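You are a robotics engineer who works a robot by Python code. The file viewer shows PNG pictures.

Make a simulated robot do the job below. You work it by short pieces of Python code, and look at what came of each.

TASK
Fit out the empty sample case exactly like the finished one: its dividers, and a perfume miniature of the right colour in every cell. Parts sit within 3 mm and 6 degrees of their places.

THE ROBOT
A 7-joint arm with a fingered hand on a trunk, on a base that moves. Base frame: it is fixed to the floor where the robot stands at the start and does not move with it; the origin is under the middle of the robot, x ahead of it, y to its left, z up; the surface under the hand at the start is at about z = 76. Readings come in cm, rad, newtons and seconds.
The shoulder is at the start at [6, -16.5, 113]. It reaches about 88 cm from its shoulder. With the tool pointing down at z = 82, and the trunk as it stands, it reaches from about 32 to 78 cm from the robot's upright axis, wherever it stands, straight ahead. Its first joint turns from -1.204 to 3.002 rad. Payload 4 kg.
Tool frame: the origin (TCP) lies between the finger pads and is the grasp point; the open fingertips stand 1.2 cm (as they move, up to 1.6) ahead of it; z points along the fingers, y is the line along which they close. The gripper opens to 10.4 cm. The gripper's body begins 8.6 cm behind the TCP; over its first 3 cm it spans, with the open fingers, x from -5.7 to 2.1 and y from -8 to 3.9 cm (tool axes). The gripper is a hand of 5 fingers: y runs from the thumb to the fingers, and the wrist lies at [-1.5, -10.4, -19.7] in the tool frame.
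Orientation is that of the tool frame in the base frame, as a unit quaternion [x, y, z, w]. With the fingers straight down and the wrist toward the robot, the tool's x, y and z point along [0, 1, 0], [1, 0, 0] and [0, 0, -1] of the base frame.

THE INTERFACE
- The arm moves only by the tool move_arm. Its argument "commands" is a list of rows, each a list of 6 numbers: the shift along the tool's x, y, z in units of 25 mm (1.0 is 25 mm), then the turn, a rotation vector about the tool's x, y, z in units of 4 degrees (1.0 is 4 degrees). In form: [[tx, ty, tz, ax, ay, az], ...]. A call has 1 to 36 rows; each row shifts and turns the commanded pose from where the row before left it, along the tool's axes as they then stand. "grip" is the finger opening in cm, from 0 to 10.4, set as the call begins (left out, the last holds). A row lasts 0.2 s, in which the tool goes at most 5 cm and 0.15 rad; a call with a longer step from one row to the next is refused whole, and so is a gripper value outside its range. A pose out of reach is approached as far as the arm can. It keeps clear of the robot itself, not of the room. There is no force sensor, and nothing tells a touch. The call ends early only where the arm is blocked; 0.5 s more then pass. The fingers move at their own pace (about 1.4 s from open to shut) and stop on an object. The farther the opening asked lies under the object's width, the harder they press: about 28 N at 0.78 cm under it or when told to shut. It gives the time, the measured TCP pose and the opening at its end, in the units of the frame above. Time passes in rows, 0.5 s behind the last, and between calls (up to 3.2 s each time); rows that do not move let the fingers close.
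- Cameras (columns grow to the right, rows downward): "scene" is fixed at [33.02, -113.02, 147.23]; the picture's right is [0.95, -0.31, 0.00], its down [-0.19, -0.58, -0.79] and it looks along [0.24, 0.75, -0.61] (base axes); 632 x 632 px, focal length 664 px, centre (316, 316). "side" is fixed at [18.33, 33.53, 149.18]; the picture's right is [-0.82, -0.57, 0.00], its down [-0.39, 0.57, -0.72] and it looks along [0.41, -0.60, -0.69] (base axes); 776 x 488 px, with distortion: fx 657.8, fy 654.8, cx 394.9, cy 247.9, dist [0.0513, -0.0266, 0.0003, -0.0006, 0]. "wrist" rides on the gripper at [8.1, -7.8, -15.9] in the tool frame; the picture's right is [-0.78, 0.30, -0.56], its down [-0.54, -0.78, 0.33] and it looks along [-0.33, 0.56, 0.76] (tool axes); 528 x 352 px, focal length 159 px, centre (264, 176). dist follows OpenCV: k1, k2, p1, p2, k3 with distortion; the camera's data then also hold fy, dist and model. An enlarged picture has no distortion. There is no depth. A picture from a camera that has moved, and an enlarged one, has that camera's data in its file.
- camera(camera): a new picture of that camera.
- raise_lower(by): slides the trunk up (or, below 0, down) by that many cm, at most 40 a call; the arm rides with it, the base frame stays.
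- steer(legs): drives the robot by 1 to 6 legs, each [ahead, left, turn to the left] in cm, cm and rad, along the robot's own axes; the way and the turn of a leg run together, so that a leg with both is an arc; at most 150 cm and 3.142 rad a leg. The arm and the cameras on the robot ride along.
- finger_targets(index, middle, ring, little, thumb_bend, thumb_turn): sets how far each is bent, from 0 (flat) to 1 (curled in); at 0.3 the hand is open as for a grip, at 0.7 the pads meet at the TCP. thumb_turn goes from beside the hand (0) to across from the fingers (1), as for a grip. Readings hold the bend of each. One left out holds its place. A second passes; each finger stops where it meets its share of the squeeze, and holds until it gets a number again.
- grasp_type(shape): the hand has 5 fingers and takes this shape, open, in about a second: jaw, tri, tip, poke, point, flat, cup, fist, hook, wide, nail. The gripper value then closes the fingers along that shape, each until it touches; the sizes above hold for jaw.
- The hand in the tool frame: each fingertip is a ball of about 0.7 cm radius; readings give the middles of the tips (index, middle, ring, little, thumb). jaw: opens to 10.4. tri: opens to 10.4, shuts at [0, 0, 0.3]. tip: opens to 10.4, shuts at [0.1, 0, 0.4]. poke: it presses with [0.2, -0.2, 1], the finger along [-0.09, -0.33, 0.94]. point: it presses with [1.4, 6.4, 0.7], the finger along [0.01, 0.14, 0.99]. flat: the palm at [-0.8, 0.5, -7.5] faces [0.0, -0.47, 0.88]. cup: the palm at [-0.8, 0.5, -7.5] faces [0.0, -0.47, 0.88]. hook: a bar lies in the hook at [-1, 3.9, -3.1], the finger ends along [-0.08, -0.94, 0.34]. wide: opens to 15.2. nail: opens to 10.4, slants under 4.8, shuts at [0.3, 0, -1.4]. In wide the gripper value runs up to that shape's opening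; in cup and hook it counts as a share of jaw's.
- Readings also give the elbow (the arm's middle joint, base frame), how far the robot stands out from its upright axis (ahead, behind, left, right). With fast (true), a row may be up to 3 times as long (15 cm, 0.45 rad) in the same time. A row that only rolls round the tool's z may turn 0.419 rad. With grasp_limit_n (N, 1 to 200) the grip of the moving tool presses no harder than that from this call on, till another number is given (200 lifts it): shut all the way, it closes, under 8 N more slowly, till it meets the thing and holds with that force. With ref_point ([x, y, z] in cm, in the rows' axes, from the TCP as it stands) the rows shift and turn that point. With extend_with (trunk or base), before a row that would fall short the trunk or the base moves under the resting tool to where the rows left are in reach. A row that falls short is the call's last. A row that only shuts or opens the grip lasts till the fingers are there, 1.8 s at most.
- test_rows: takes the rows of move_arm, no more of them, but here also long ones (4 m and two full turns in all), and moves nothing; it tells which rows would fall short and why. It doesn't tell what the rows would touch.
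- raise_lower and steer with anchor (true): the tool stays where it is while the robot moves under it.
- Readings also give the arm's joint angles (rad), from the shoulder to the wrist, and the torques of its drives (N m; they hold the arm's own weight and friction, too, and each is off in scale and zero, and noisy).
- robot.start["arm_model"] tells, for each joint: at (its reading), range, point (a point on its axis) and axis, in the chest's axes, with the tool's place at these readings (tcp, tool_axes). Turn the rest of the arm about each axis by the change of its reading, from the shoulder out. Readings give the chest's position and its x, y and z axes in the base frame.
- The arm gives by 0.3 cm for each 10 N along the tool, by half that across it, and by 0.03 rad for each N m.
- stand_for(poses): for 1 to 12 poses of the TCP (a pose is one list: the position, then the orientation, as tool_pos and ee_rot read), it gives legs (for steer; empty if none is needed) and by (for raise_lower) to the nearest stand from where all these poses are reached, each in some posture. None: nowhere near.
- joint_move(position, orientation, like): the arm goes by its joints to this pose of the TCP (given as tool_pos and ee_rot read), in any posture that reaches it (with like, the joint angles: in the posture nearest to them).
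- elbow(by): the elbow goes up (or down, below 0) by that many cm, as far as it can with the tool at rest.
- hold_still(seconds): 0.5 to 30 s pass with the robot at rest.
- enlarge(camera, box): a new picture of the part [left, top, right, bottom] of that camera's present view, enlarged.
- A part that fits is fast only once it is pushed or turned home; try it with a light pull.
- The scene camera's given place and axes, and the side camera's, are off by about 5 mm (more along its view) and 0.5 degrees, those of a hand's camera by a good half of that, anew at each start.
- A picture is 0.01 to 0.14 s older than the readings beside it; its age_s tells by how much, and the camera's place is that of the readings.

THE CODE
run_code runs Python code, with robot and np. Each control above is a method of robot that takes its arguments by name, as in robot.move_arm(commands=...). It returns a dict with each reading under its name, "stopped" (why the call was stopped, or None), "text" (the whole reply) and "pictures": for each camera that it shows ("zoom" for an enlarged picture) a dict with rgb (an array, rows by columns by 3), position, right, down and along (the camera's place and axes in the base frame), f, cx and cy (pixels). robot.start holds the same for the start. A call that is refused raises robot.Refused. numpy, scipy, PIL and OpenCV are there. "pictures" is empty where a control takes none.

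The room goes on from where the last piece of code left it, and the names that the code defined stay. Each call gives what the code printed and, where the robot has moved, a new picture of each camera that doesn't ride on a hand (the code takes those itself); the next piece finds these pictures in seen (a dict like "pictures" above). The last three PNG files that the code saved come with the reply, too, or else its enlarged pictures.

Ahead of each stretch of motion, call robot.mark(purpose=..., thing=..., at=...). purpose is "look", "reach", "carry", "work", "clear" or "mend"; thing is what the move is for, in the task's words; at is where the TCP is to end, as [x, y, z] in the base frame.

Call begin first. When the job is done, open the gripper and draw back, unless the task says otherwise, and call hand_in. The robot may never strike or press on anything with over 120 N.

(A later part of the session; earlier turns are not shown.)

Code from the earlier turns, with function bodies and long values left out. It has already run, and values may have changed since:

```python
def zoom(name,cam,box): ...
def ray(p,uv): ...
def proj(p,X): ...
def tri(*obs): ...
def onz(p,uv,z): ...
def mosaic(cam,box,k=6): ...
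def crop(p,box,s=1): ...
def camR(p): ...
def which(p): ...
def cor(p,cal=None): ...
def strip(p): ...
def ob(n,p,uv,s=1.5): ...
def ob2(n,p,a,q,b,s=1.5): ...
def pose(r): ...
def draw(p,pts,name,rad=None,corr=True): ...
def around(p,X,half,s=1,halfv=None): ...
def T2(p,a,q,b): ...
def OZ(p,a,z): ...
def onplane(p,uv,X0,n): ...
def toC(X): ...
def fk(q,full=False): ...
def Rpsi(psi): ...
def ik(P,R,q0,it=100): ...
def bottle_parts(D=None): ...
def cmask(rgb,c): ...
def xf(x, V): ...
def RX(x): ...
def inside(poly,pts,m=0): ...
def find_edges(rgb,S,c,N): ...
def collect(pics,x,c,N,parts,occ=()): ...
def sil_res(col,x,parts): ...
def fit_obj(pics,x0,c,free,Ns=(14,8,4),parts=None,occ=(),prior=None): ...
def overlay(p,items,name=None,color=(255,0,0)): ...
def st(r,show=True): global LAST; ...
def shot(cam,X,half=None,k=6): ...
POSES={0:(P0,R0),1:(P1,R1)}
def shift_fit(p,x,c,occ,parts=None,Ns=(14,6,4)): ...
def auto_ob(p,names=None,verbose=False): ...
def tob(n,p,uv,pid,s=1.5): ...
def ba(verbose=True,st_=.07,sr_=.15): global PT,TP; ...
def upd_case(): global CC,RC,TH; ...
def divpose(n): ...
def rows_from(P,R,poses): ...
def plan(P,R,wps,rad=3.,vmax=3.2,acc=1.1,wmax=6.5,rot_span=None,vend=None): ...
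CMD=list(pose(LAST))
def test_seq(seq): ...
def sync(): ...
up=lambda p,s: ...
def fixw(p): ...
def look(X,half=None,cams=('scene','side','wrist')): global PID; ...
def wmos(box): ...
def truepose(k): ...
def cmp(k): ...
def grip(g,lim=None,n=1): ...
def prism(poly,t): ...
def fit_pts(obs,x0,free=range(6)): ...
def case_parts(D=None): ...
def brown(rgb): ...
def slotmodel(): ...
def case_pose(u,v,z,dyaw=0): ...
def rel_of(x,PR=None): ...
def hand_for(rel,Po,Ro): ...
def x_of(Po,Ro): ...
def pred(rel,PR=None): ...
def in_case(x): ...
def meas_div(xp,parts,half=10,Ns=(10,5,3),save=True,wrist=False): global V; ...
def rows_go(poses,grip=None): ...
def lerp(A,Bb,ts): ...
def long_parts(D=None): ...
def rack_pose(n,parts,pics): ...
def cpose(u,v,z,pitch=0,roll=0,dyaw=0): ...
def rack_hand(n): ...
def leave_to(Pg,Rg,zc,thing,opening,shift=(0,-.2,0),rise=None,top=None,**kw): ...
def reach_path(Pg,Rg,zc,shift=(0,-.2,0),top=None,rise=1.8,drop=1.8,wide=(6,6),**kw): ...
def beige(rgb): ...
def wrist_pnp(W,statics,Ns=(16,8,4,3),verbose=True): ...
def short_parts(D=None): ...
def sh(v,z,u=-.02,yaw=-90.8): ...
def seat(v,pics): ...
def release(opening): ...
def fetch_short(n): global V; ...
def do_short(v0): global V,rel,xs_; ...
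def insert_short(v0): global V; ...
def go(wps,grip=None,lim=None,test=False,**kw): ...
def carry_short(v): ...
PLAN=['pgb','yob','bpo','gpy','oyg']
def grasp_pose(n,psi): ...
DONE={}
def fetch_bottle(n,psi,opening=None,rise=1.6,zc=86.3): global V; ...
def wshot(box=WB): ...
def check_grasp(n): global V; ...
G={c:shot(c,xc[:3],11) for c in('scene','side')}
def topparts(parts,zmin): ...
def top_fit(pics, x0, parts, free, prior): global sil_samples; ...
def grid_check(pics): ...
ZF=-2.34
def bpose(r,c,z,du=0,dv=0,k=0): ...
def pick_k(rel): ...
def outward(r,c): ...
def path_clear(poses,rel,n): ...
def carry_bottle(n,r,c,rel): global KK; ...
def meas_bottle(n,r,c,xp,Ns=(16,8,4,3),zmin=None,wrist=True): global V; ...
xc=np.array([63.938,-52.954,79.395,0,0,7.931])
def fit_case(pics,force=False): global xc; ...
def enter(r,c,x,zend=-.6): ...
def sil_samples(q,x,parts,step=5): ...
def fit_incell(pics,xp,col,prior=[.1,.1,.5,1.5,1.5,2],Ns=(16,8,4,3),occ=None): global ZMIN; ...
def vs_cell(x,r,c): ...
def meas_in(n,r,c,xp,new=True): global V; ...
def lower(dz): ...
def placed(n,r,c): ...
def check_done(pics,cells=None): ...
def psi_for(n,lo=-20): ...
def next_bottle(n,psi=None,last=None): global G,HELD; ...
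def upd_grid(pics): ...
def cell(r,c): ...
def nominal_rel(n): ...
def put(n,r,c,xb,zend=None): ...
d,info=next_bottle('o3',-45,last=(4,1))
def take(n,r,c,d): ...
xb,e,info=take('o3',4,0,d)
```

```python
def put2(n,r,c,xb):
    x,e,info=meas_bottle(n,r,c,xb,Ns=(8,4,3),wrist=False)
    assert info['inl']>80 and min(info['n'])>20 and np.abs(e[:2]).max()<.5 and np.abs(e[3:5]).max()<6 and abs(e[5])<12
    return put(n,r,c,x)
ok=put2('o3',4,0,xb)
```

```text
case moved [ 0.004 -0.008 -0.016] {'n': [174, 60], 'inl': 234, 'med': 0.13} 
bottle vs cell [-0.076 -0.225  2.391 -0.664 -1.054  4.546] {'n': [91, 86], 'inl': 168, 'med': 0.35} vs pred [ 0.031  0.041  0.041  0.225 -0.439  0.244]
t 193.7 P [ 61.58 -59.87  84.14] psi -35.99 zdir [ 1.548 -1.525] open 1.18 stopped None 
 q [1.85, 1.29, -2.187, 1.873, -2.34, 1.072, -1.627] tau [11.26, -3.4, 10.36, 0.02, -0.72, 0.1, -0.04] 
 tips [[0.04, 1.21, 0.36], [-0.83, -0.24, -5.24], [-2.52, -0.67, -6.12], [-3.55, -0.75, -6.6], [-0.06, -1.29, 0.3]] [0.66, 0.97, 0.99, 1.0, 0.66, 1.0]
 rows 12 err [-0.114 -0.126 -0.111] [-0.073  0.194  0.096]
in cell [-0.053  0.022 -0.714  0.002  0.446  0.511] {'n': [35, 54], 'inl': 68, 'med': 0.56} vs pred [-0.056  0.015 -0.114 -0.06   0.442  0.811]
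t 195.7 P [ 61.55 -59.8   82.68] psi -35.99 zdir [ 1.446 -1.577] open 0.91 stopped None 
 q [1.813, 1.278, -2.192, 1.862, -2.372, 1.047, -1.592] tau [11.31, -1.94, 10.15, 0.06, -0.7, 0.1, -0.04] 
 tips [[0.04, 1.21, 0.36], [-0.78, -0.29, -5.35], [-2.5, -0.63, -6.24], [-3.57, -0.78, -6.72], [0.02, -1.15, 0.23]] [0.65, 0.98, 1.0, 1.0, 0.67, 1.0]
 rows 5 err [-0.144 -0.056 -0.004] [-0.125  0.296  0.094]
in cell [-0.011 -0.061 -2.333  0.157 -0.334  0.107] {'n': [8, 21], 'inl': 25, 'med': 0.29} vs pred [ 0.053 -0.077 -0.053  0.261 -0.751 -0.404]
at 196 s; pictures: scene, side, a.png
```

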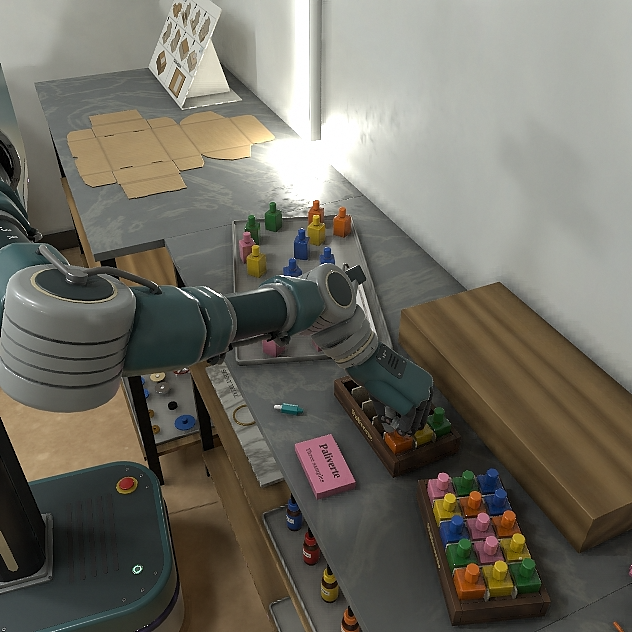

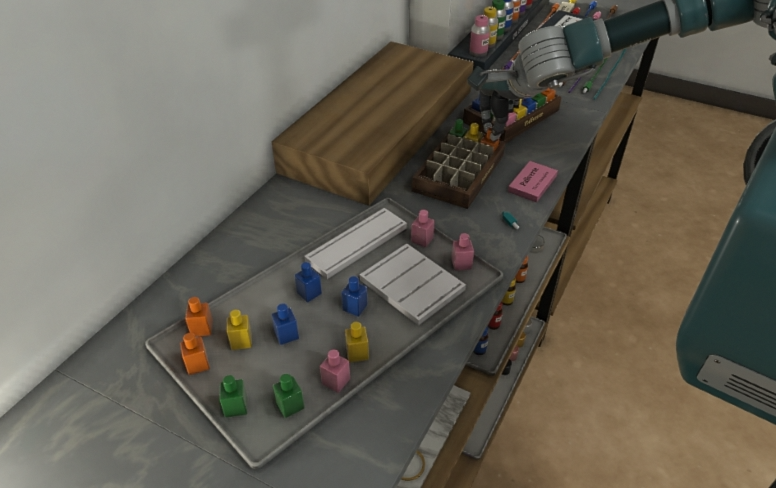

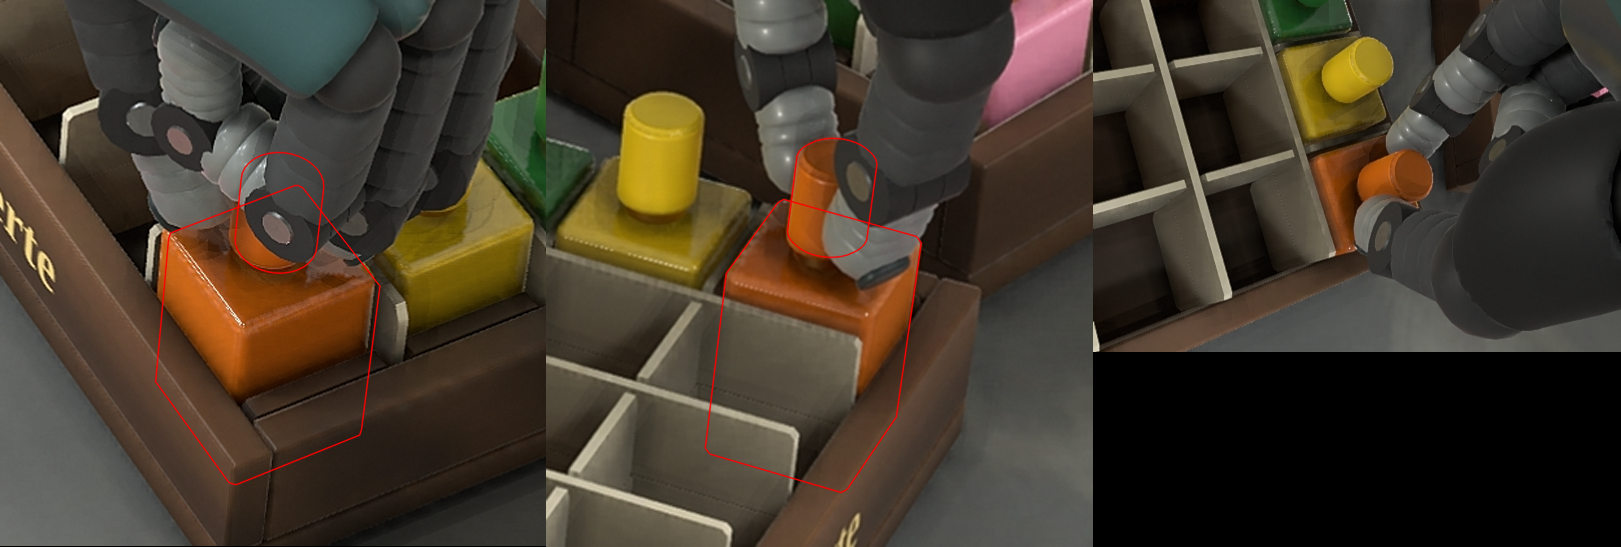

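```python
d,info=next_bottle('y3',last=(4,0));upd_grid(list(G.values()))
```

```text
t 197.8 P [ 61.56 -59.81  82.72] psi -35.99 zdir [ 1.446 -1.577] open 2.08 stopped None 
 q [1.813, 1.278, -2.192, 1.862, -2.372, 1.047, -1.592] tau [10.92, -2.53, 9.83, 0.13, -0.67, 0.12, -0.04] 
 tips [[0.06, 1.89, 0.41], [-0.91, -0.34, -4.74], [-2.4, -0.67, -5.57], [-3.59, -0.82, -6.19], [0.0, -1.92, 0.27]] [0.6, 0.94, 0.95, 0.97, 0.62, 1.0]
t 202.7 P [53.95 -9.38 82.19] psi 0.16 zdir [1.782 0.327] open 2.09 stopped None 
 q [1.607, 0.175, -1.974, 1.97, -2.363, 1.421, -1.147] tau [15.15, 0.55, 8.95, 0.24, -0.75, 0.36, -0.01] 
 tips [[0.06, 1.89, 0.41], [-0.87, -0.36, -4.74], [-2.51, -0.69, -5.52], [-3.59, -0.82, -6.19], [0.0, -1.92, 0.27]] [0.6, 0.93, 0.95, 0.96, 0.62, 1.0]
 rows 23 err [-0.205  0.231  0.065] [ 0.321  0.218 -0.121]
cap in tool [ 0.2   -0.008  0.4  ] want [0.18, -0.1, 0.37] {'n': [104], 'inl': 95, 'med': 0.62}
case moved [ 0.001 -0.002 -0.005] {'n': [360, 144], 'inl': 501, 'med': 0.22} updated
placed (4, 0) o [ 0.009 -0.006 -2.383 -1.265  0.319  0.412] {'n': [68], 'inl': 67, 'med': 0.2}
grid ['L-1.56/0.02(110)', 'L1.53/-0.01(136)', 'S4.66/-0.7(94)', 'S1.58/-0.5(94)', 'S-1.52/-0.4(95)', 'S-4.59/-0.7(49)']
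at 203 s; pictures: scene, side, a.png
```

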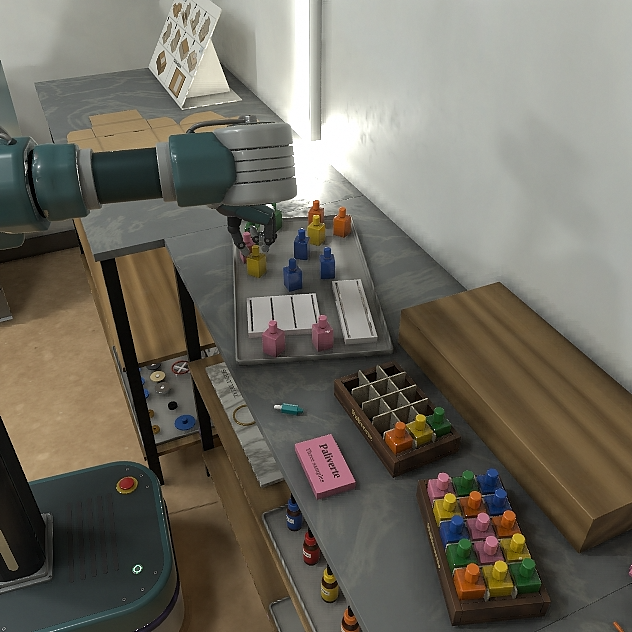

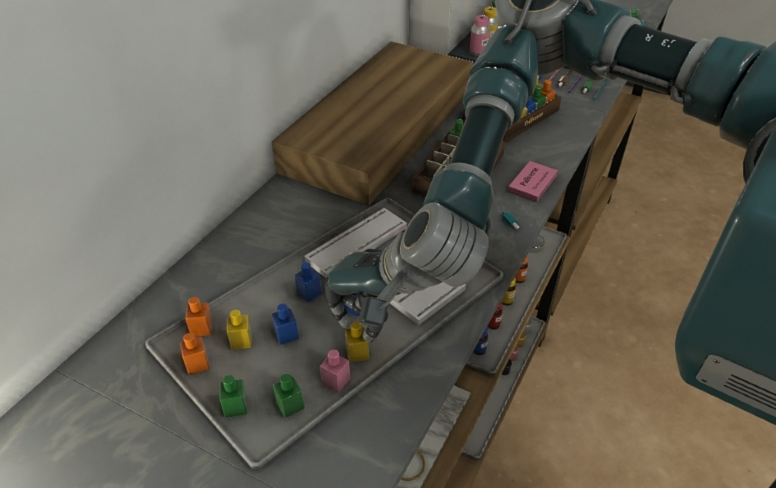

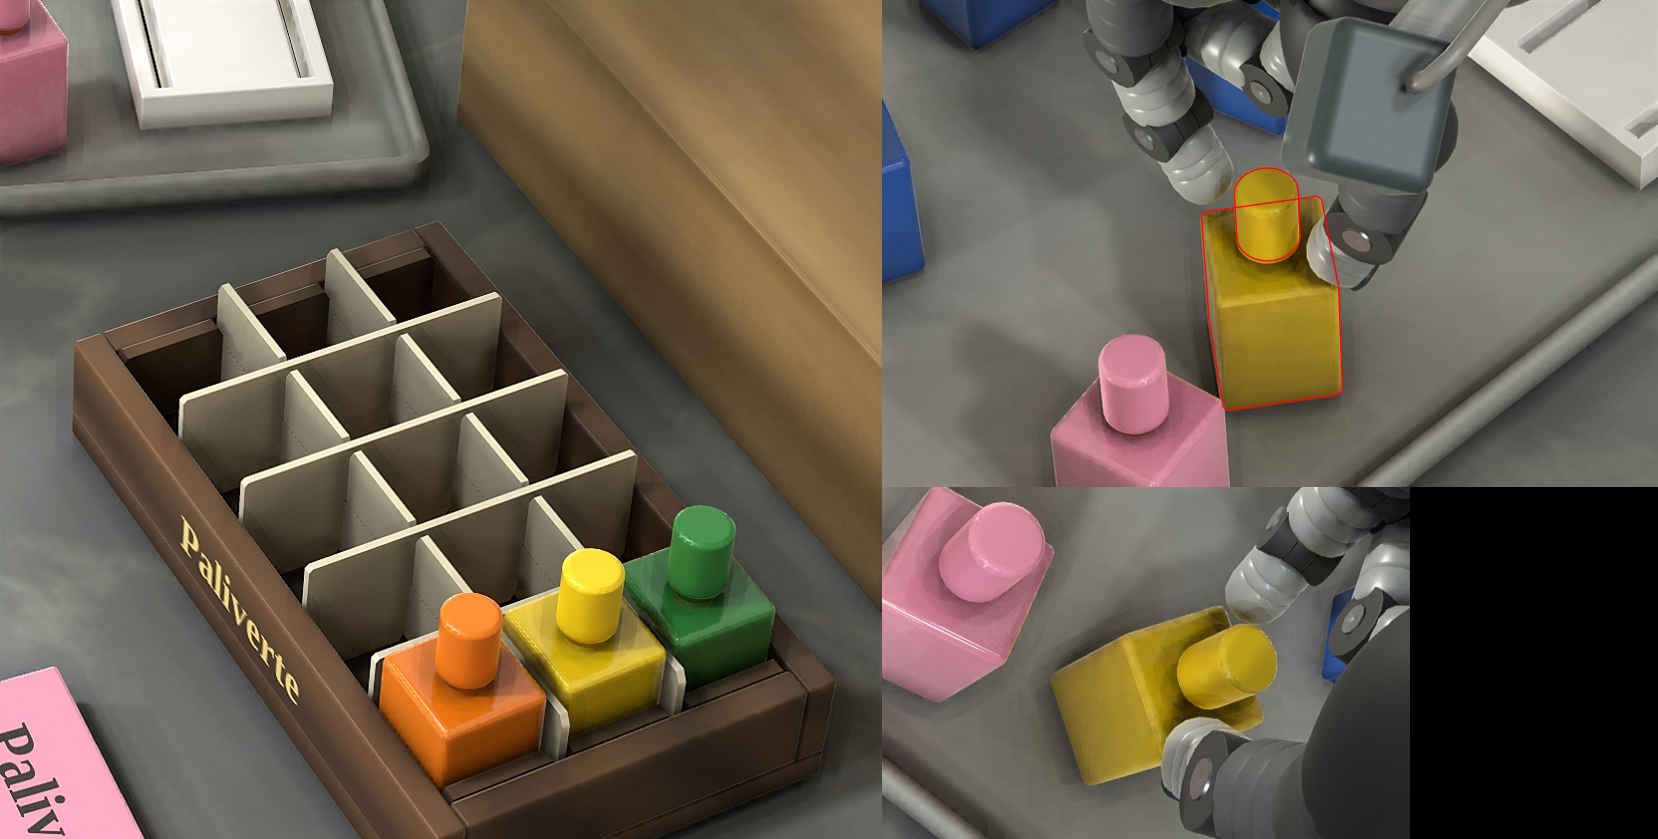

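```python
xb,e,info=take('y3',3,2,d)
```

```text
off [0.029 0.083 0.   ]
t 204.3 P [53.96 -9.43 82.16] psi 0.16 zdir [1.782 0.327] open 1.26 stopped None 
 q [1.607, 0.176, -1.976, 1.972, -2.365, 1.419, -1.147] tau [14.99, 0.46, 8.8, 0.33, -0.78, 0.4, -0.01] 
 tips [[0.05, 1.2, 0.42], [-0.92, -0.3, -4.96], [-2.45, -0.76, -5.75], [-3.56, -0.84, -6.41], [0.02, -1.25, 0.31]] [0.66, 0.94, 0.96, 0.97, 0.65, 1.0]
clearance 0.5484149902470588 88.5 5
t 210.0 P [ 67.33 -55.77  87.26] psi -37.28 zdir [ 2.809 -2.058] open 0.98 stopped None 
 q [1.822, 1.101, -2.086, 1.758, -2.262, 1.147, -1.592] tau [14.14, -1.93, 10.58, -0.21, -0.71, 0.12, -0.03] 
 tips [[0.08, 1.08, 0.38], [-0.87, -0.27, -5.3], [-2.56, -0.6, -5.99], [-3.51, -0.85, -6.51], [0.02, -1.25, 0.31]] [0.66, 0.97, 0.98, 0.99, 0.66, 1.0]
 rows 26 err [-0.132  0.072  0.017] [ 0.061 -0.026  0.123]
case moved [-0.011 -0.006  0.085] {'n': [87, 67], 'inl': 153, 'med': 0.26} 
bottle vs cell [ 0.143 -0.028  2.123 -1.281 -0.661  1.561] {'n': [108, 93], 'inl': 183, 'med': 0.44} vs pred [ 0.027 -0.025 -0.077 -1.178 -0.831  1.861]
at 211 s; pictures: scene, side, a.png
```

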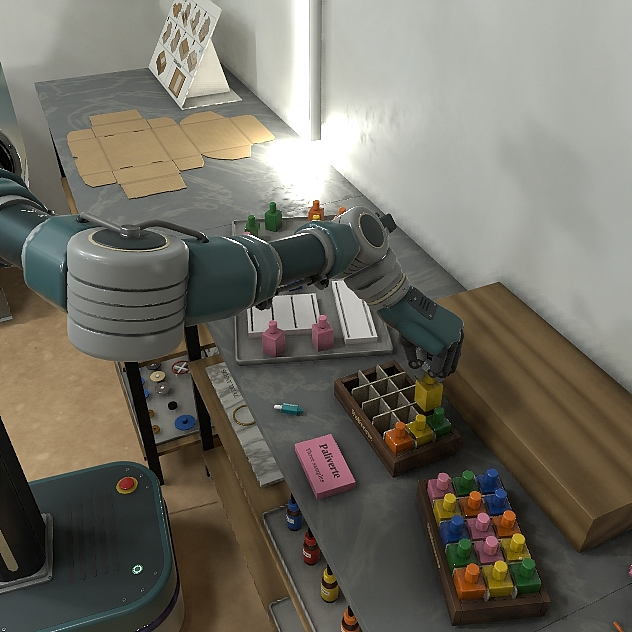

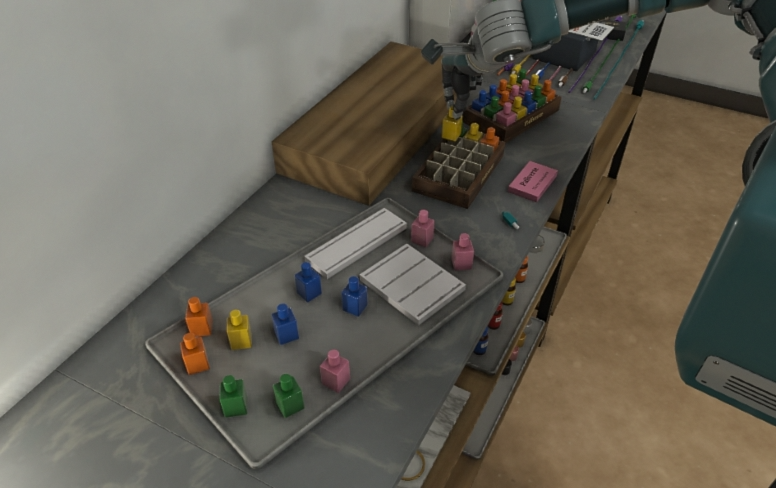

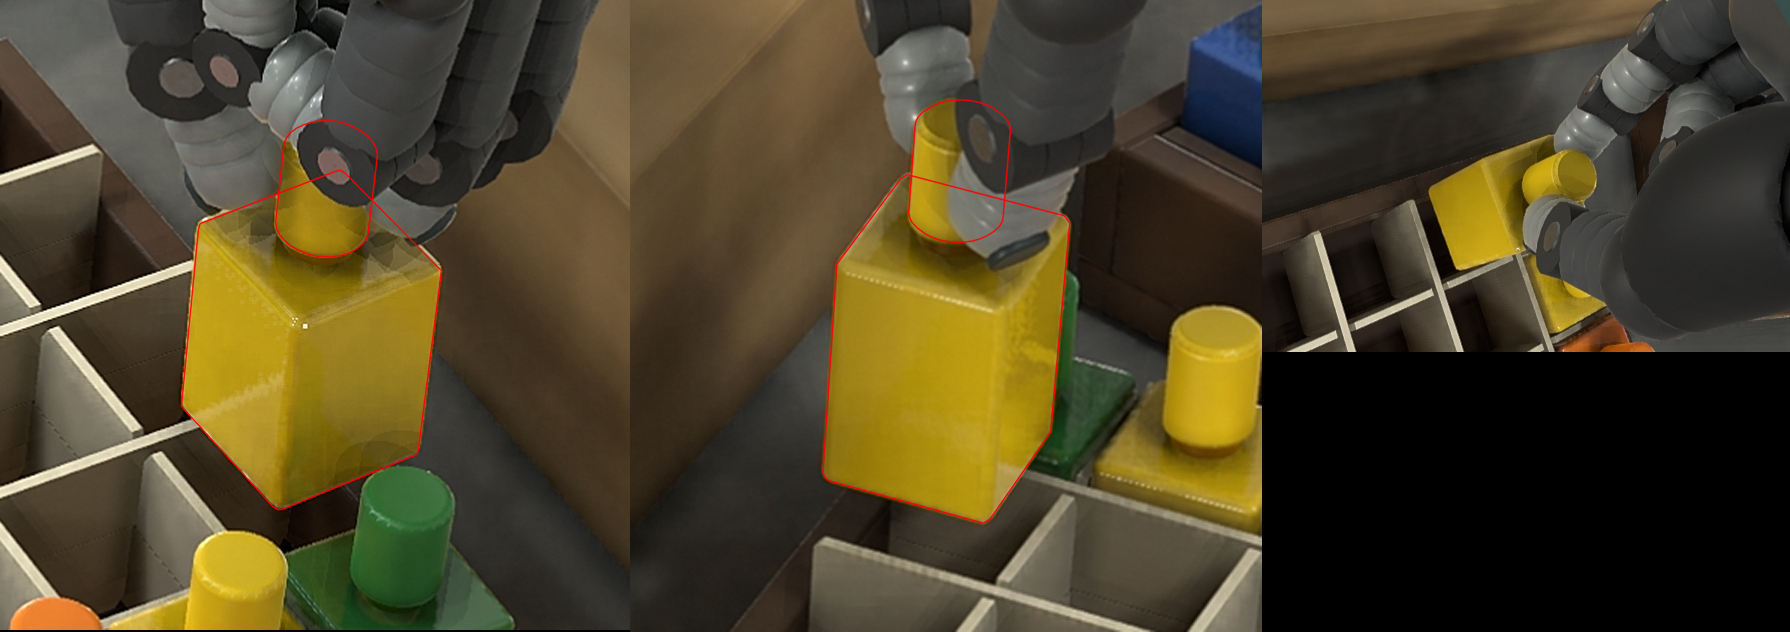

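```python
ok=put2('y3',3,2,xb)
```

```text
case moved [-0.01  -0.005  0.082] {'n': [86, 72], 'inl': 155, 'med': 0.24} 
bottle vs cell [ 0.145 -0.144  2.08  -2.012 -0.694  1.039] {'n': [105, 92], 'inl': 173, 'med': 0.39} vs pred [ 0.018 -0.114 -0.044 -0.719 -0.133 -0.522]
t 213.9 P [ 67.36 -55.75  84.56] psi -38.82 zdir [ 1.479 -0.435] open 1.1 stopped None 
 q [1.763, 1.084, -2.087, 1.717, -2.258, 1.11, -1.553] tau [13.47, -1.13, 10.37, -0.43, -0.64, 0.02, -0.06] 
 tips [[0.11, 1.12, 0.41], [-0.77, -0.32, -5.2], [-2.49, -0.66, -5.95], [-3.71, -0.71, -6.64], [0.03, -1.34, 0.33]] [0.66, 0.96, 0.98, 0.99, 0.66, 1.0]
 rows 12 err [-0.028  0.159  0.004] [-0.162  0.331 -0.053]
in cell [-0.056 -0.003 -0.645  0.17   0.583 -0.812] {'n': [61, 66], 'inl': 113, 'med': 0.44} vs pred [-0.055 -0.011 -0.045  0.088  0.601 -0.512]
t 215.9 P [ 67.31 -55.91  82.92] psi -38.82 zdir [ 1.479 -0.435] open 1.16 stopped None 
 q [1.728, 1.073, -2.091, 1.702, -2.283, 1.087, -1.527] tau [13.93, -1.51, 10.21, -0.32, -0.7, 0.12, -0.03] 
 tips [[0.11, 1.12, 0.41], [-0.78, -0.25, -5.2], [-2.5, -0.66, -5.86], [-3.58, -0.69, -6.52], [-0.01, -1.44, 0.26]] [0.66, 0.96, 0.98, 0.99, 0.66, 1.0]
 rows 5 err [-0.078 -0.001 -0.001] [-0.162  0.331 -0.053]
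in cell [-0.039 -0.073 -2.279 -0.065  0.933 -1.229] {'n': [22, 36], 'inl': 44, 'med': 0.18} vs pred [ 0.026 -0.066  0.001 -0.281  0.314 -0.417]
at 216 s; pictures: scene, side, a.png
```

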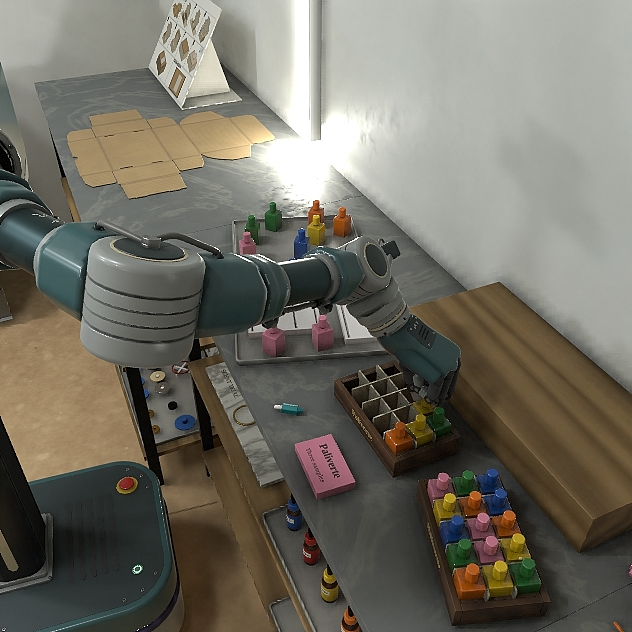

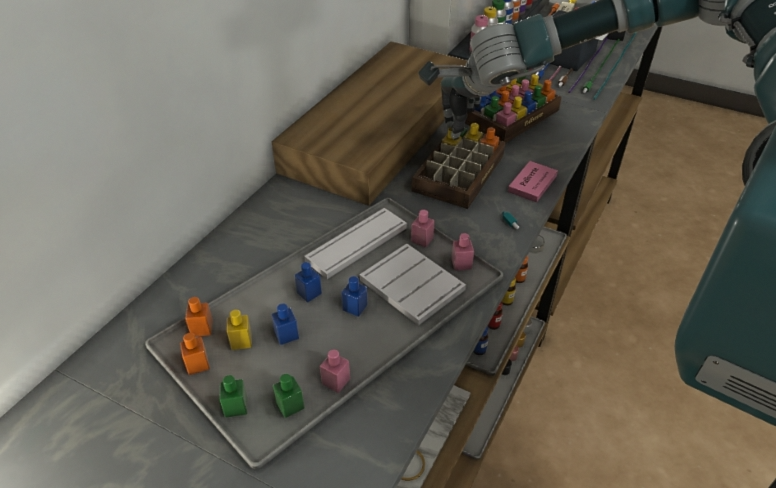

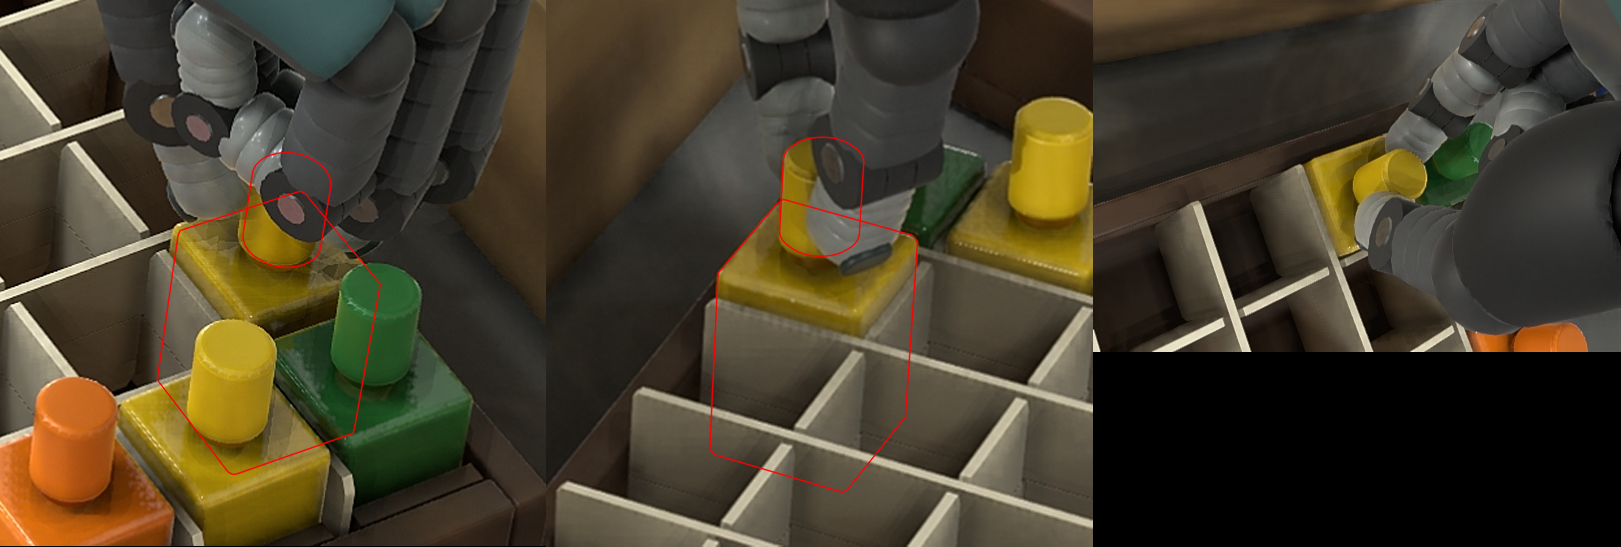

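```python
d,info=next_bottle('p2',-40,last=(3,2));upd_grid(list(G.values()))
```

```text
t 218.2 P [ 67.37 -55.85  82.8 ] psi -38.82 zdir [ 1.479 -0.435] open 2.04 stopped None 
 q [1.726, 1.072, -2.091, 1.7, -2.283, 1.086, -1.525] tau [13.85, -1.27, 9.87, -0.13, -0.66, 0.14, -0.03] 
 tips [[-0.03, 1.87, 0.44], [-0.95, -0.35, -4.66], [-2.51, -0.67, -5.58], [-3.68, -0.83, -6.21], [-0.06, -2.03, 0.19]] [0.6, 0.93, 0.95, 0.96, 0.62, 1.0]
t 222.1 P [ 59.12 -33.76  82.  ] psi -40.05 zdir [ 1.502 -1.324] open 2.03 stopped None 
 q [1.637, 0.677, -2.033, 2.033, -2.304, 1.553, -0.939] tau [14.7, 0.66, 8.22, 0.4, -0.7, 0.5, -0.06] 
 tips [[-0.03, 1.87, 0.44], [-0.84, -0.36, -4.68], [-2.47, -0.79, -5.55], [-3.68, -0.83, -6.21], [-0.06, -2.03, 0.19]] [0.6, 0.93, 0.95, 0.96, 0.62, 1.0]
 rows 17 err [-0.118  0.128 -0.125] [-0.037  0.029 -0.05 ]
cap in tool [ 0.324 -0.035  0.238] want [0.18, -0.1, 0.37] {'n': [105], 'inl': 85, 'med': 0.56}
case moved [ 0.002 -0.003  0.052] {'n': [336, 79], 'inl': 413, 'med': 0.18} updated
placed (3, 2) y [ 0.004 -0.029 -2.323 -0.125  0.079 -0.684] {'n': [61], 'inl': 60, 'med': 0.17}
grid ['L-1.56/0.03(115)', 'L1.50/0.02(98)', 'S4.70/-0.6(68)', 'S1.58/-0.5(69)', 'S-1.52/0.2(51)', 'S-4.59/-0.9(30)']
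at 223 s; pictures: scene, side, a.png
```

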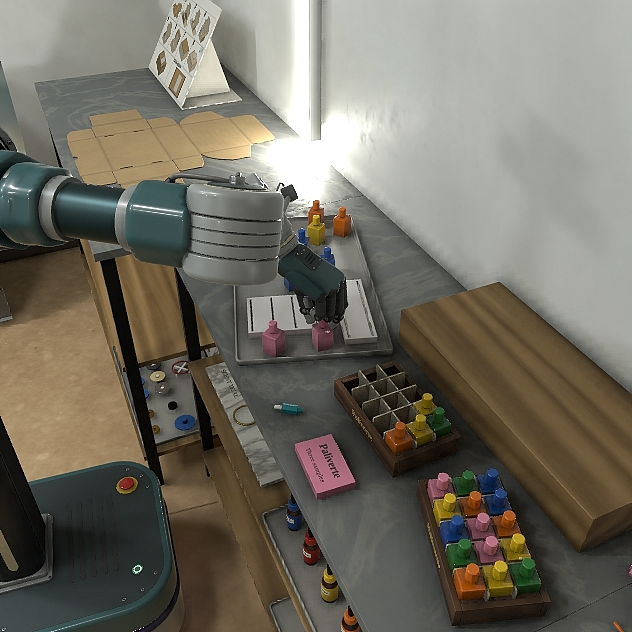

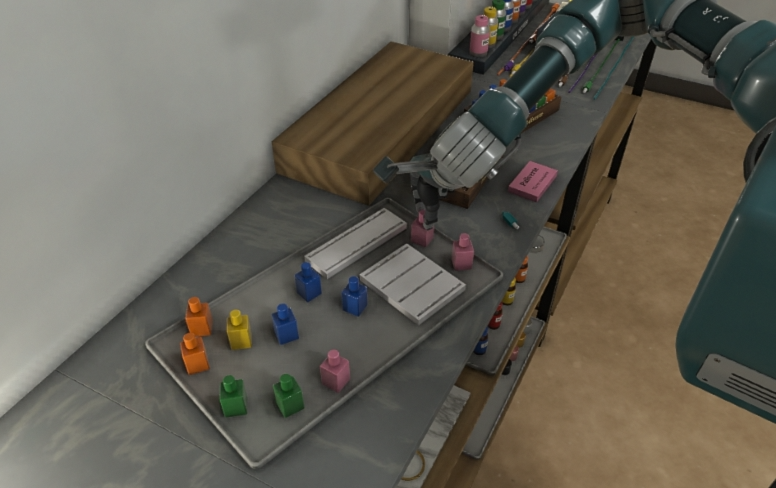

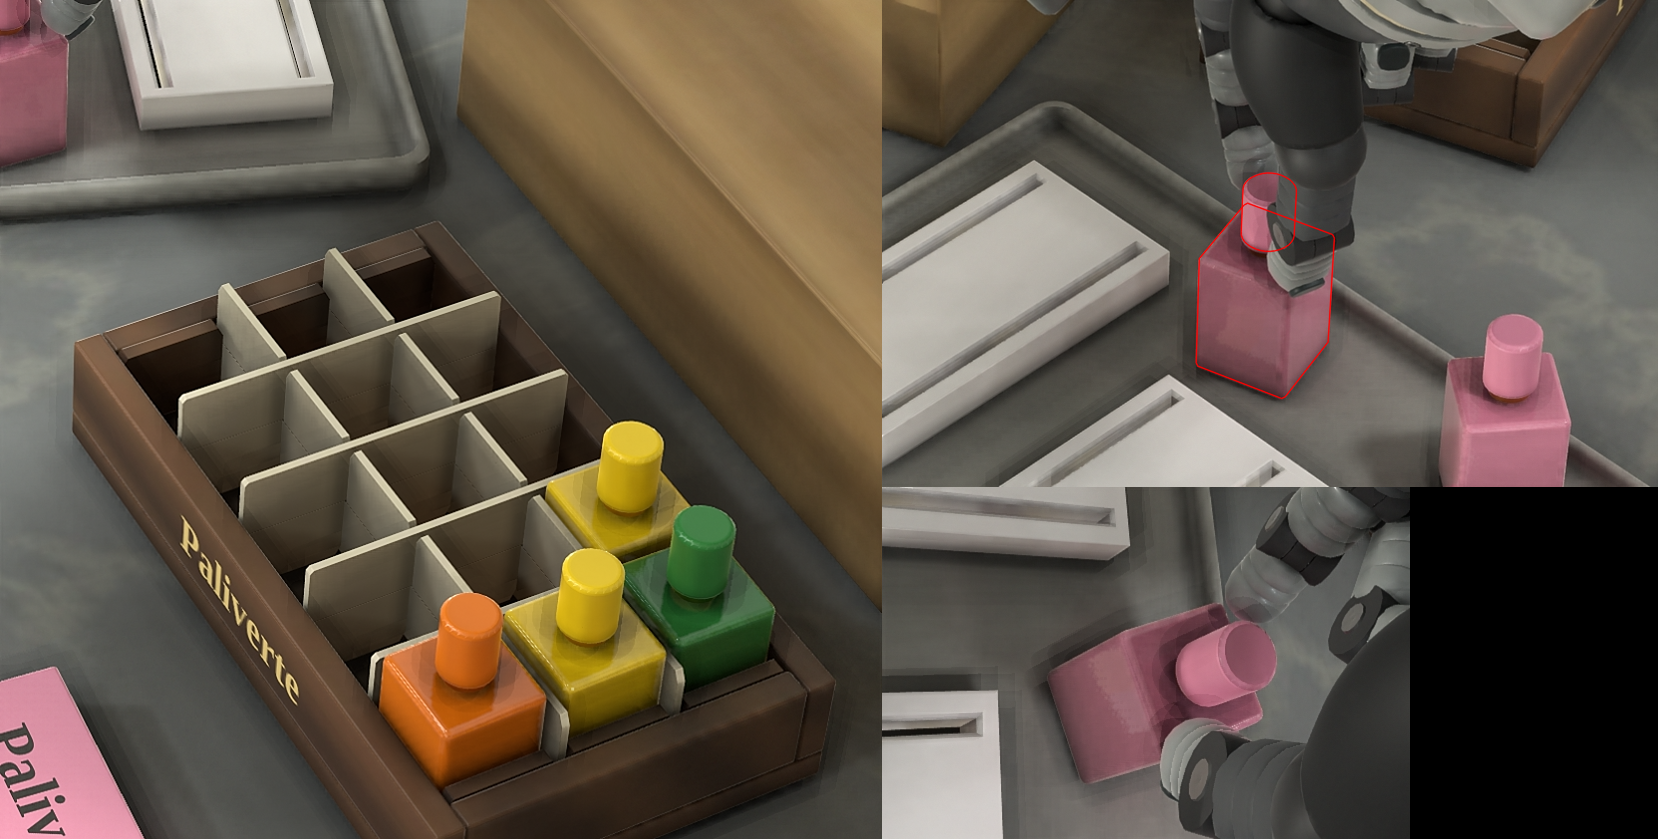

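```python
def take(n,r,c,d):
    assert PLAN[r][c]==n[0] and (r,c) not in DONE
    dz=(POSES[PID][0][2]-CMD[0][2])/2
    dd=np.array([d[0]+.5*dz-.18,d[1]-.5*dz+.10,0]);print('off',dd)
    assert np.abs(dd).max()<.45
    rel=nominal_rel(n)
    if abs(dd[0])>.15 or abs(dd[1])>.25:
        sh_=CMD[1]@dd;sh_[2]=0;rows_go([(CMD[0]+sh_,CMD[1])])
    grip(1.0,6,n=2)
    assert .6<LAST['opening']<1.45
    return carry_bottle(n,r,c,(rel[0]+[0,0,.08],rel[1]))
def enter(r,c,x,zend=.35):
    rel=rel_of(x);ou,ov=outward(r,c);z0=in_case(x)[2]
    f=lambda z,o:hand_for(rel,*bpose(r,c,z,o*ou,o*ov,KK))
    za=min(1.75,z0-.1)
    rows_go(lerp(tuple(CMD),f(za,.12),[.35,.75,1])+[f(z,o) for z,o in((1.55,.12),(1.3,.12),(1.0,.11),(.7,.05),(.47,-.01),(zend,-.02))])
    return rel
def put(n,r,c,xb):
    ou,ov=outward(r,c)
    rel=enter(r,c,xb)
    xp=pred(rel);x,e,info=meas_in(n,r,c,xp)
    good=abs(x[2]-xp[2])<.25 and np.abs(e[:2]).max()<.2 and np.abs(e[3:5]).max()<3 and info['inl']>25
    if not good: print('NOT lowered');return False
    cu=-ou*max(0,ou*e[0]+.01);cv=-ov*max(0,ov*e[1]+.01);dz=ZF+.06-e[2];A=tuple(CMD);Rc=RX(xc);print('corr',cu,cv)
    rows_go([(A[0]+Rc@[cu,cv,dz*t],A[1]) for t in(.05,.16,.35,.58,.8,.94,1)])
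    x3,e,info=meas_in(n,r,c,x+[0,0,dz,0,0,0]);placed(n,r,c);return True
xb,e,info=take('p2',3,1,d)
```

```text
off [0.113 0.096 0.   ]
t 223.7 P [ 59.13 -33.79  81.99] psi -40.05 zdir [ 1.502 -1.324] open 1.11 stopped None 
 q [1.637, 0.677, -2.033, 2.033, -2.304, 1.553, -0.939] tau [14.65, -0.1, 8.59, 0.39, -0.7, 0.6, 0.0] 
 tips [[0.13, 1.1, 0.38], [-0.89, -0.42, -4.81], [-2.47, -0.68, -5.68], [-3.59, -0.74, -6.43], [0.06, -1.31, 0.25]] [0.66, 0.94, 0.96, 0.98, 0.65, 1.0]
clearance 0.48966550434273026 88.5 5
t 228.4 P [ 64.23 -56.21  87.19] psi -37.48 zdir [ 2.703 -2.372] open 0.86 stopped None 
 q [1.841, 1.183, -2.103, 1.871, -2.309, 1.185, -1.56] tau [12.33, -1.92, 10.51, -0.29, -0.74, 0.05, -0.06] 
 tips [[0.09, 1.23, 0.51], [-0.78, -0.43, -4.85], [-2.47, -0.68, -5.68], [-3.61, -0.74, -6.29], [0.0, -1.35, 0.27]] [0.64, 0.94, 0.96, 0.97, 0.66, 1.0]
 rows 21 err [-0.029  0.049 -0.053] [-0.243  0.072  0.053]
case moved [ 0.001 -0.003 -0.089] {'n': [88, 79], 'inl': 166, 'med': 0.13} 
bottle vs cell [-0.165  0.103  2.3    0.175  2.508 -0.564] {'n': [73, 95], 'inl': 160, 'med': 0.49} vs pred [-0.178  0.079  0.1   -0.173  2.508 -0.264]
at 229 s; pictures: scene, side, a.png
```

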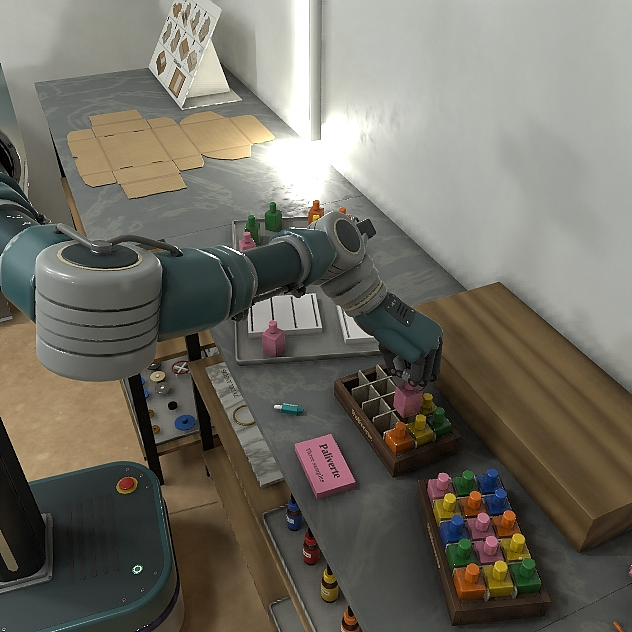

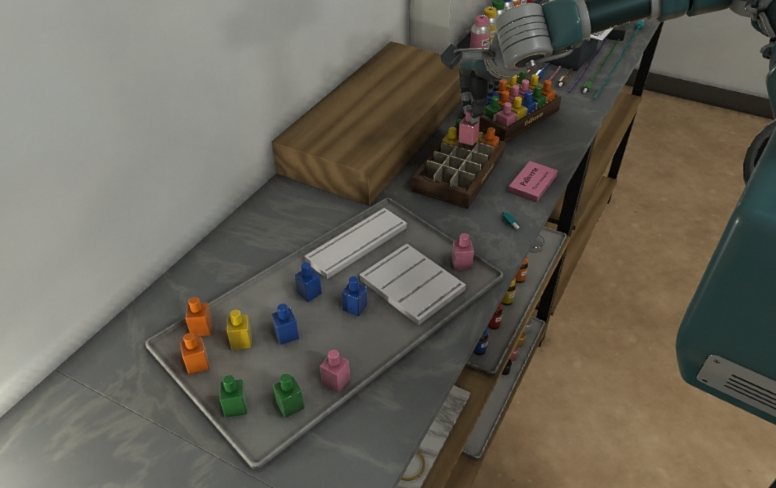

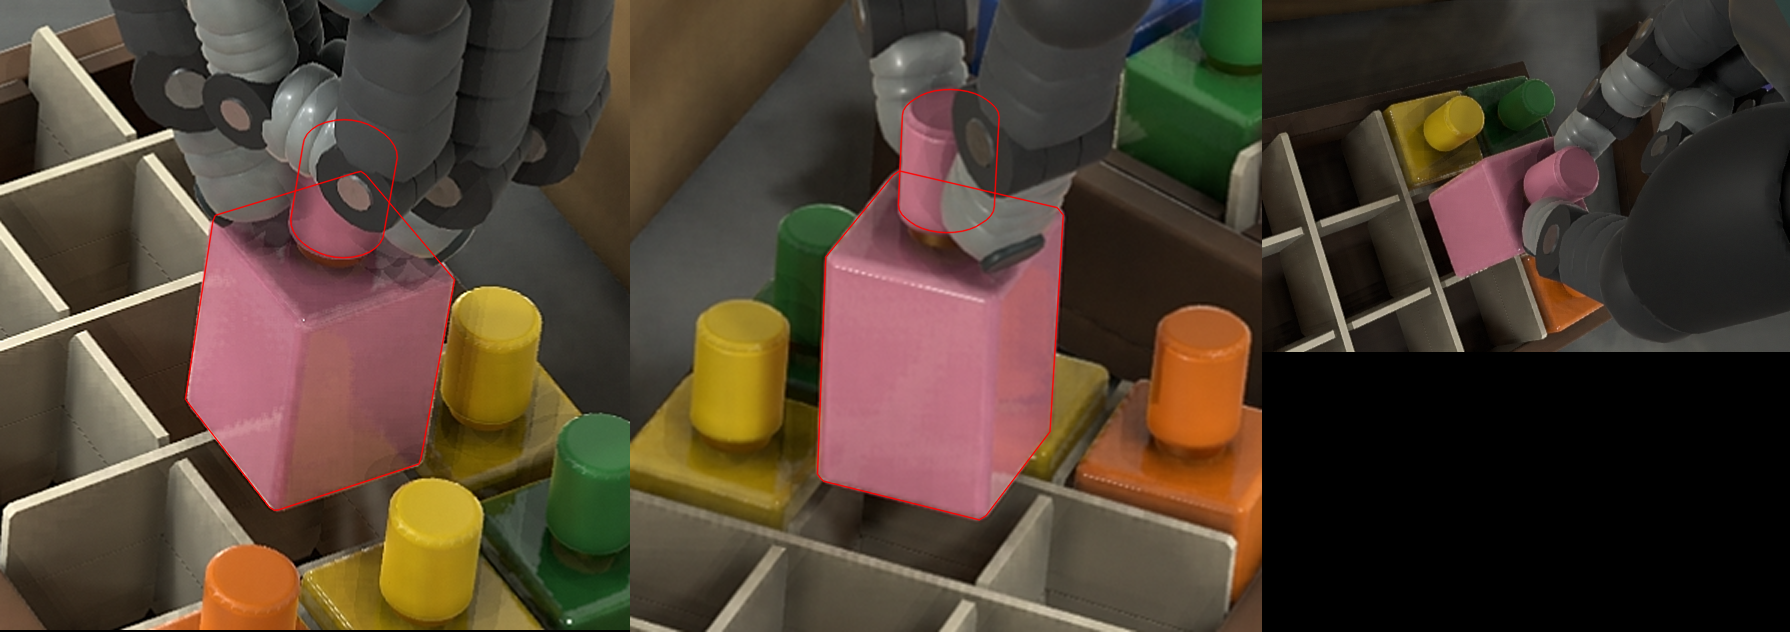

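```python
ok=put2('p2',3,1,xb)
```

```text
case moved [ 0.003 -0.004 -0.077] {'n': [85, 81], 'inl': 163, 'med': 0.12} 
bottle vs cell [-0.164  0.103  2.3    0.169  2.461 -0.532] {'n': [70, 95], 'inl': 160, 'med': 0.5} vs pred [ 0.001 -0.    -0.001  0.    -0.047  0.032]
t 231.7 P [ 64.12 -56.35  85.16] psi -37.40 zdir [ 4.91  -1.659] open 0.86 stopped None 
 q [1.787, 1.201, -2.112, 1.878, -2.393, 1.126, -1.496] tau [11.79, -2.31, 10.46, -0.17, -0.76, 0.17, 0.0] 
 tips [[0.09, 1.23, 0.51], [-0.78, -0.43, -4.85], [-2.47, -0.68, -5.68], [-3.61, -0.74, -6.29], [0.0, -1.35, 0.27]] [0.64, 0.94, 0.96, 0.97, 0.66, 1.0]
 rows 9 err [-0.079  0.005 -0.131] [0.277 0.328 0.04 ]
in cell [-0.082  0.034  0.269 -0.111  0.322 -0.164] {'n': [41, 74], 'inl': 115, 'med': 0.22} vs pred [-0.086  0.022 -0.081 -0.154  0.304  0.136]
corr 0.0 0.0
t 234.2 P [ 64.21 -56.27  82.66] psi -37.40 zdir [ 4.96  -1.761] open 0.86 stopped None 
 q [1.73, 1.182, -2.121, 1.852, -2.442, 1.089, -1.447] tau [12.08, -0.82, 10.01, 0.09, -0.81, 0.11, -0.02] 
 tips [[0.09, 1.23, 0.51], [-0.78, -0.43, -4.85], [-2.47, -0.68, -5.68], [-3.61, -0.74, -6.29], [0.0, -1.35, 0.27]] [0.64, 0.94, 0.96, 0.97, 0.66, 1.0]
 rows 7 err [ 0.011  0.085 -0.082] [0.174 0.277 0.036]
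in cell [-0.063 -0.321 -2.391  0.284  1.5   -0.891] {'n': [17, 20], 'inl': 28, 'med': 0.35} vs pred [ 0.068 -0.349 -0.111  0.229  1.221 -0.726]
at 235 s; pictures: scene, side, a.png
```

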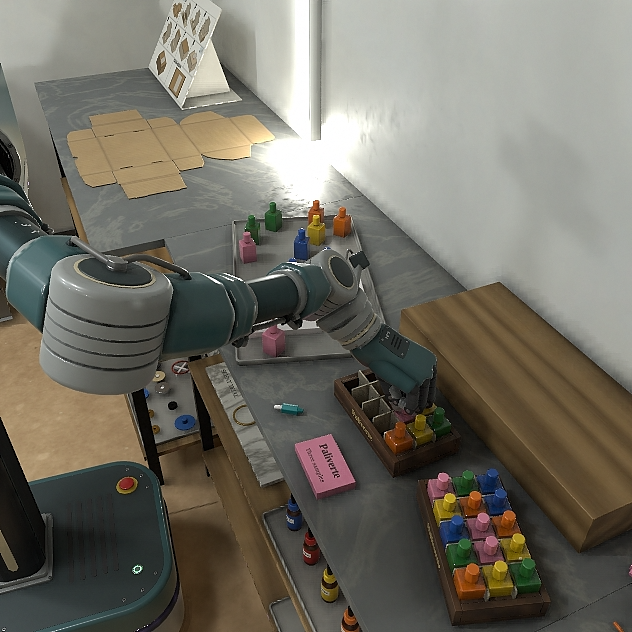

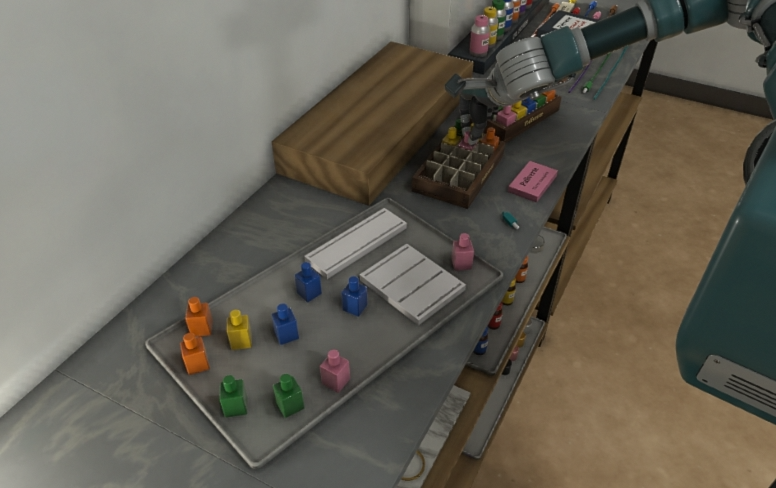

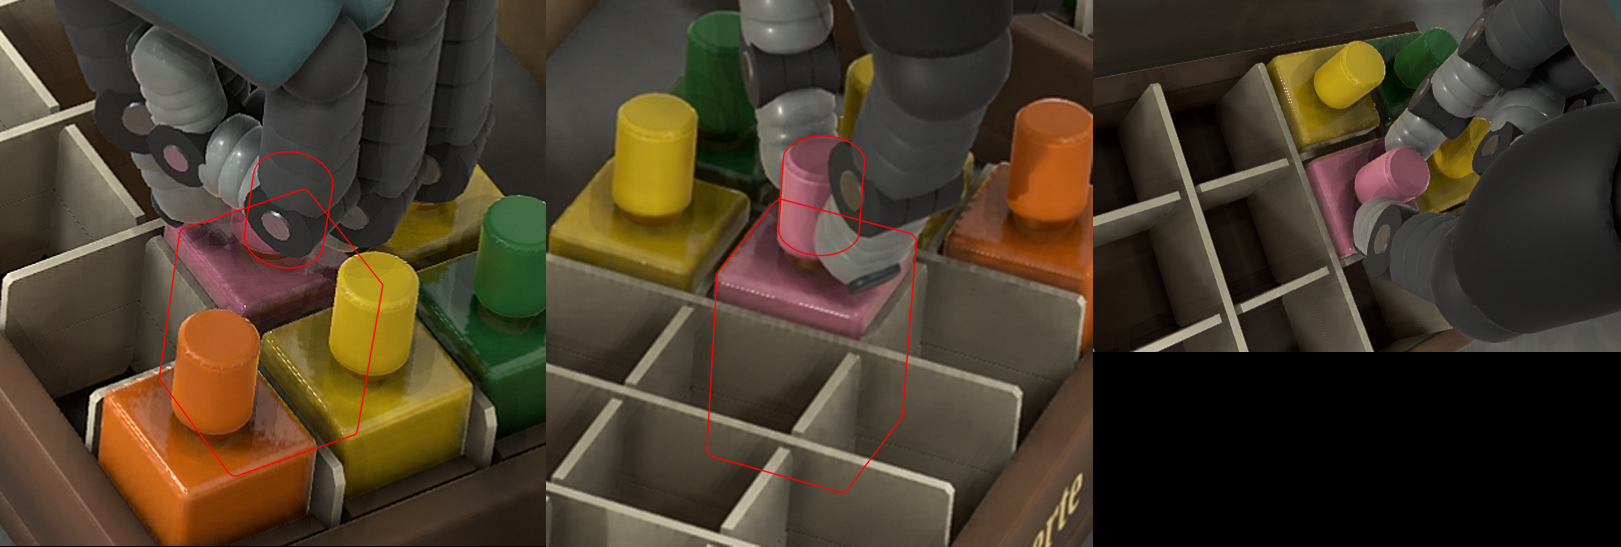

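```python
d,info=next_bottle('g2',last=(3,1));upd_grid(list(G.values()))
```

```text
t 235.9 P [ 64.2  -56.28  82.69] psi -37.40 zdir [ 4.96  -1.761] open 2.19 stopped None 
 q [1.73, 1.182, -2.121, 1.852, -2.44, 1.089, -1.447] tau [12.13, -1.29, 9.77, 0.03, -0.7, 0.19, -0.04] 
 tips [[0.0, 1.91, 0.36], [-0.82, -0.34, -4.78], [-2.47, -0.73, -5.63], [-3.65, -0.84, -6.22], [-0.03, -1.92, 0.23]] [0.6, 0.93, 0.95, 0.96, 0.62, 1.0]
t 241.5 P [56.15  1.97 82.02] psi 21.03 zdir [1.823 0.833] open 2.26 stopped None 
 q [1.569, -0.024, -1.929, 1.674, -2.347, 1.154, -1.511] tau [15.84, 0.24, 9.83, 0.09, -0.69, 0.15, -0.03] 
 tips [[0.0, 1.91, 0.36], [-0.82, -0.34, -4.78], [-2.49, -0.65, -5.49], [-3.65, -0.84, -6.22], [-0.03, -1.92, 0.23]] [0.6, 0.93, 0.95, 0.96, 0.62, 1.0]
 rows 25 err [-0.053  0.101 -0.105] [0.115 0.043 0.146]
cap in tool [ 0.172 -0.098  0.266] want [0.18, -0.1, 0.37] {'n': [91], 'inl': 90, 'med': 0.4}
case moved [-0.005 -0.001 -0.015] {'n': [339, 116], 'inl': 452, 'med': 0.2} updated
placed (3, 1) p [-0.    -0.016 -2.474 -1.104  0.641  0.119] {'n': [60], 'inl': 59, 'med': 0.14}
grid ['L-1.58/0.04(145)', 'L1.51/0.02(83)', 'S4.71/-0.4(90)', 'S1.58/-0.5(89)', 'S-1.51/0.1(56)', 'S-4.61/-0.4(54)']
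at 242 s; pictures: scene, side, a.png
```

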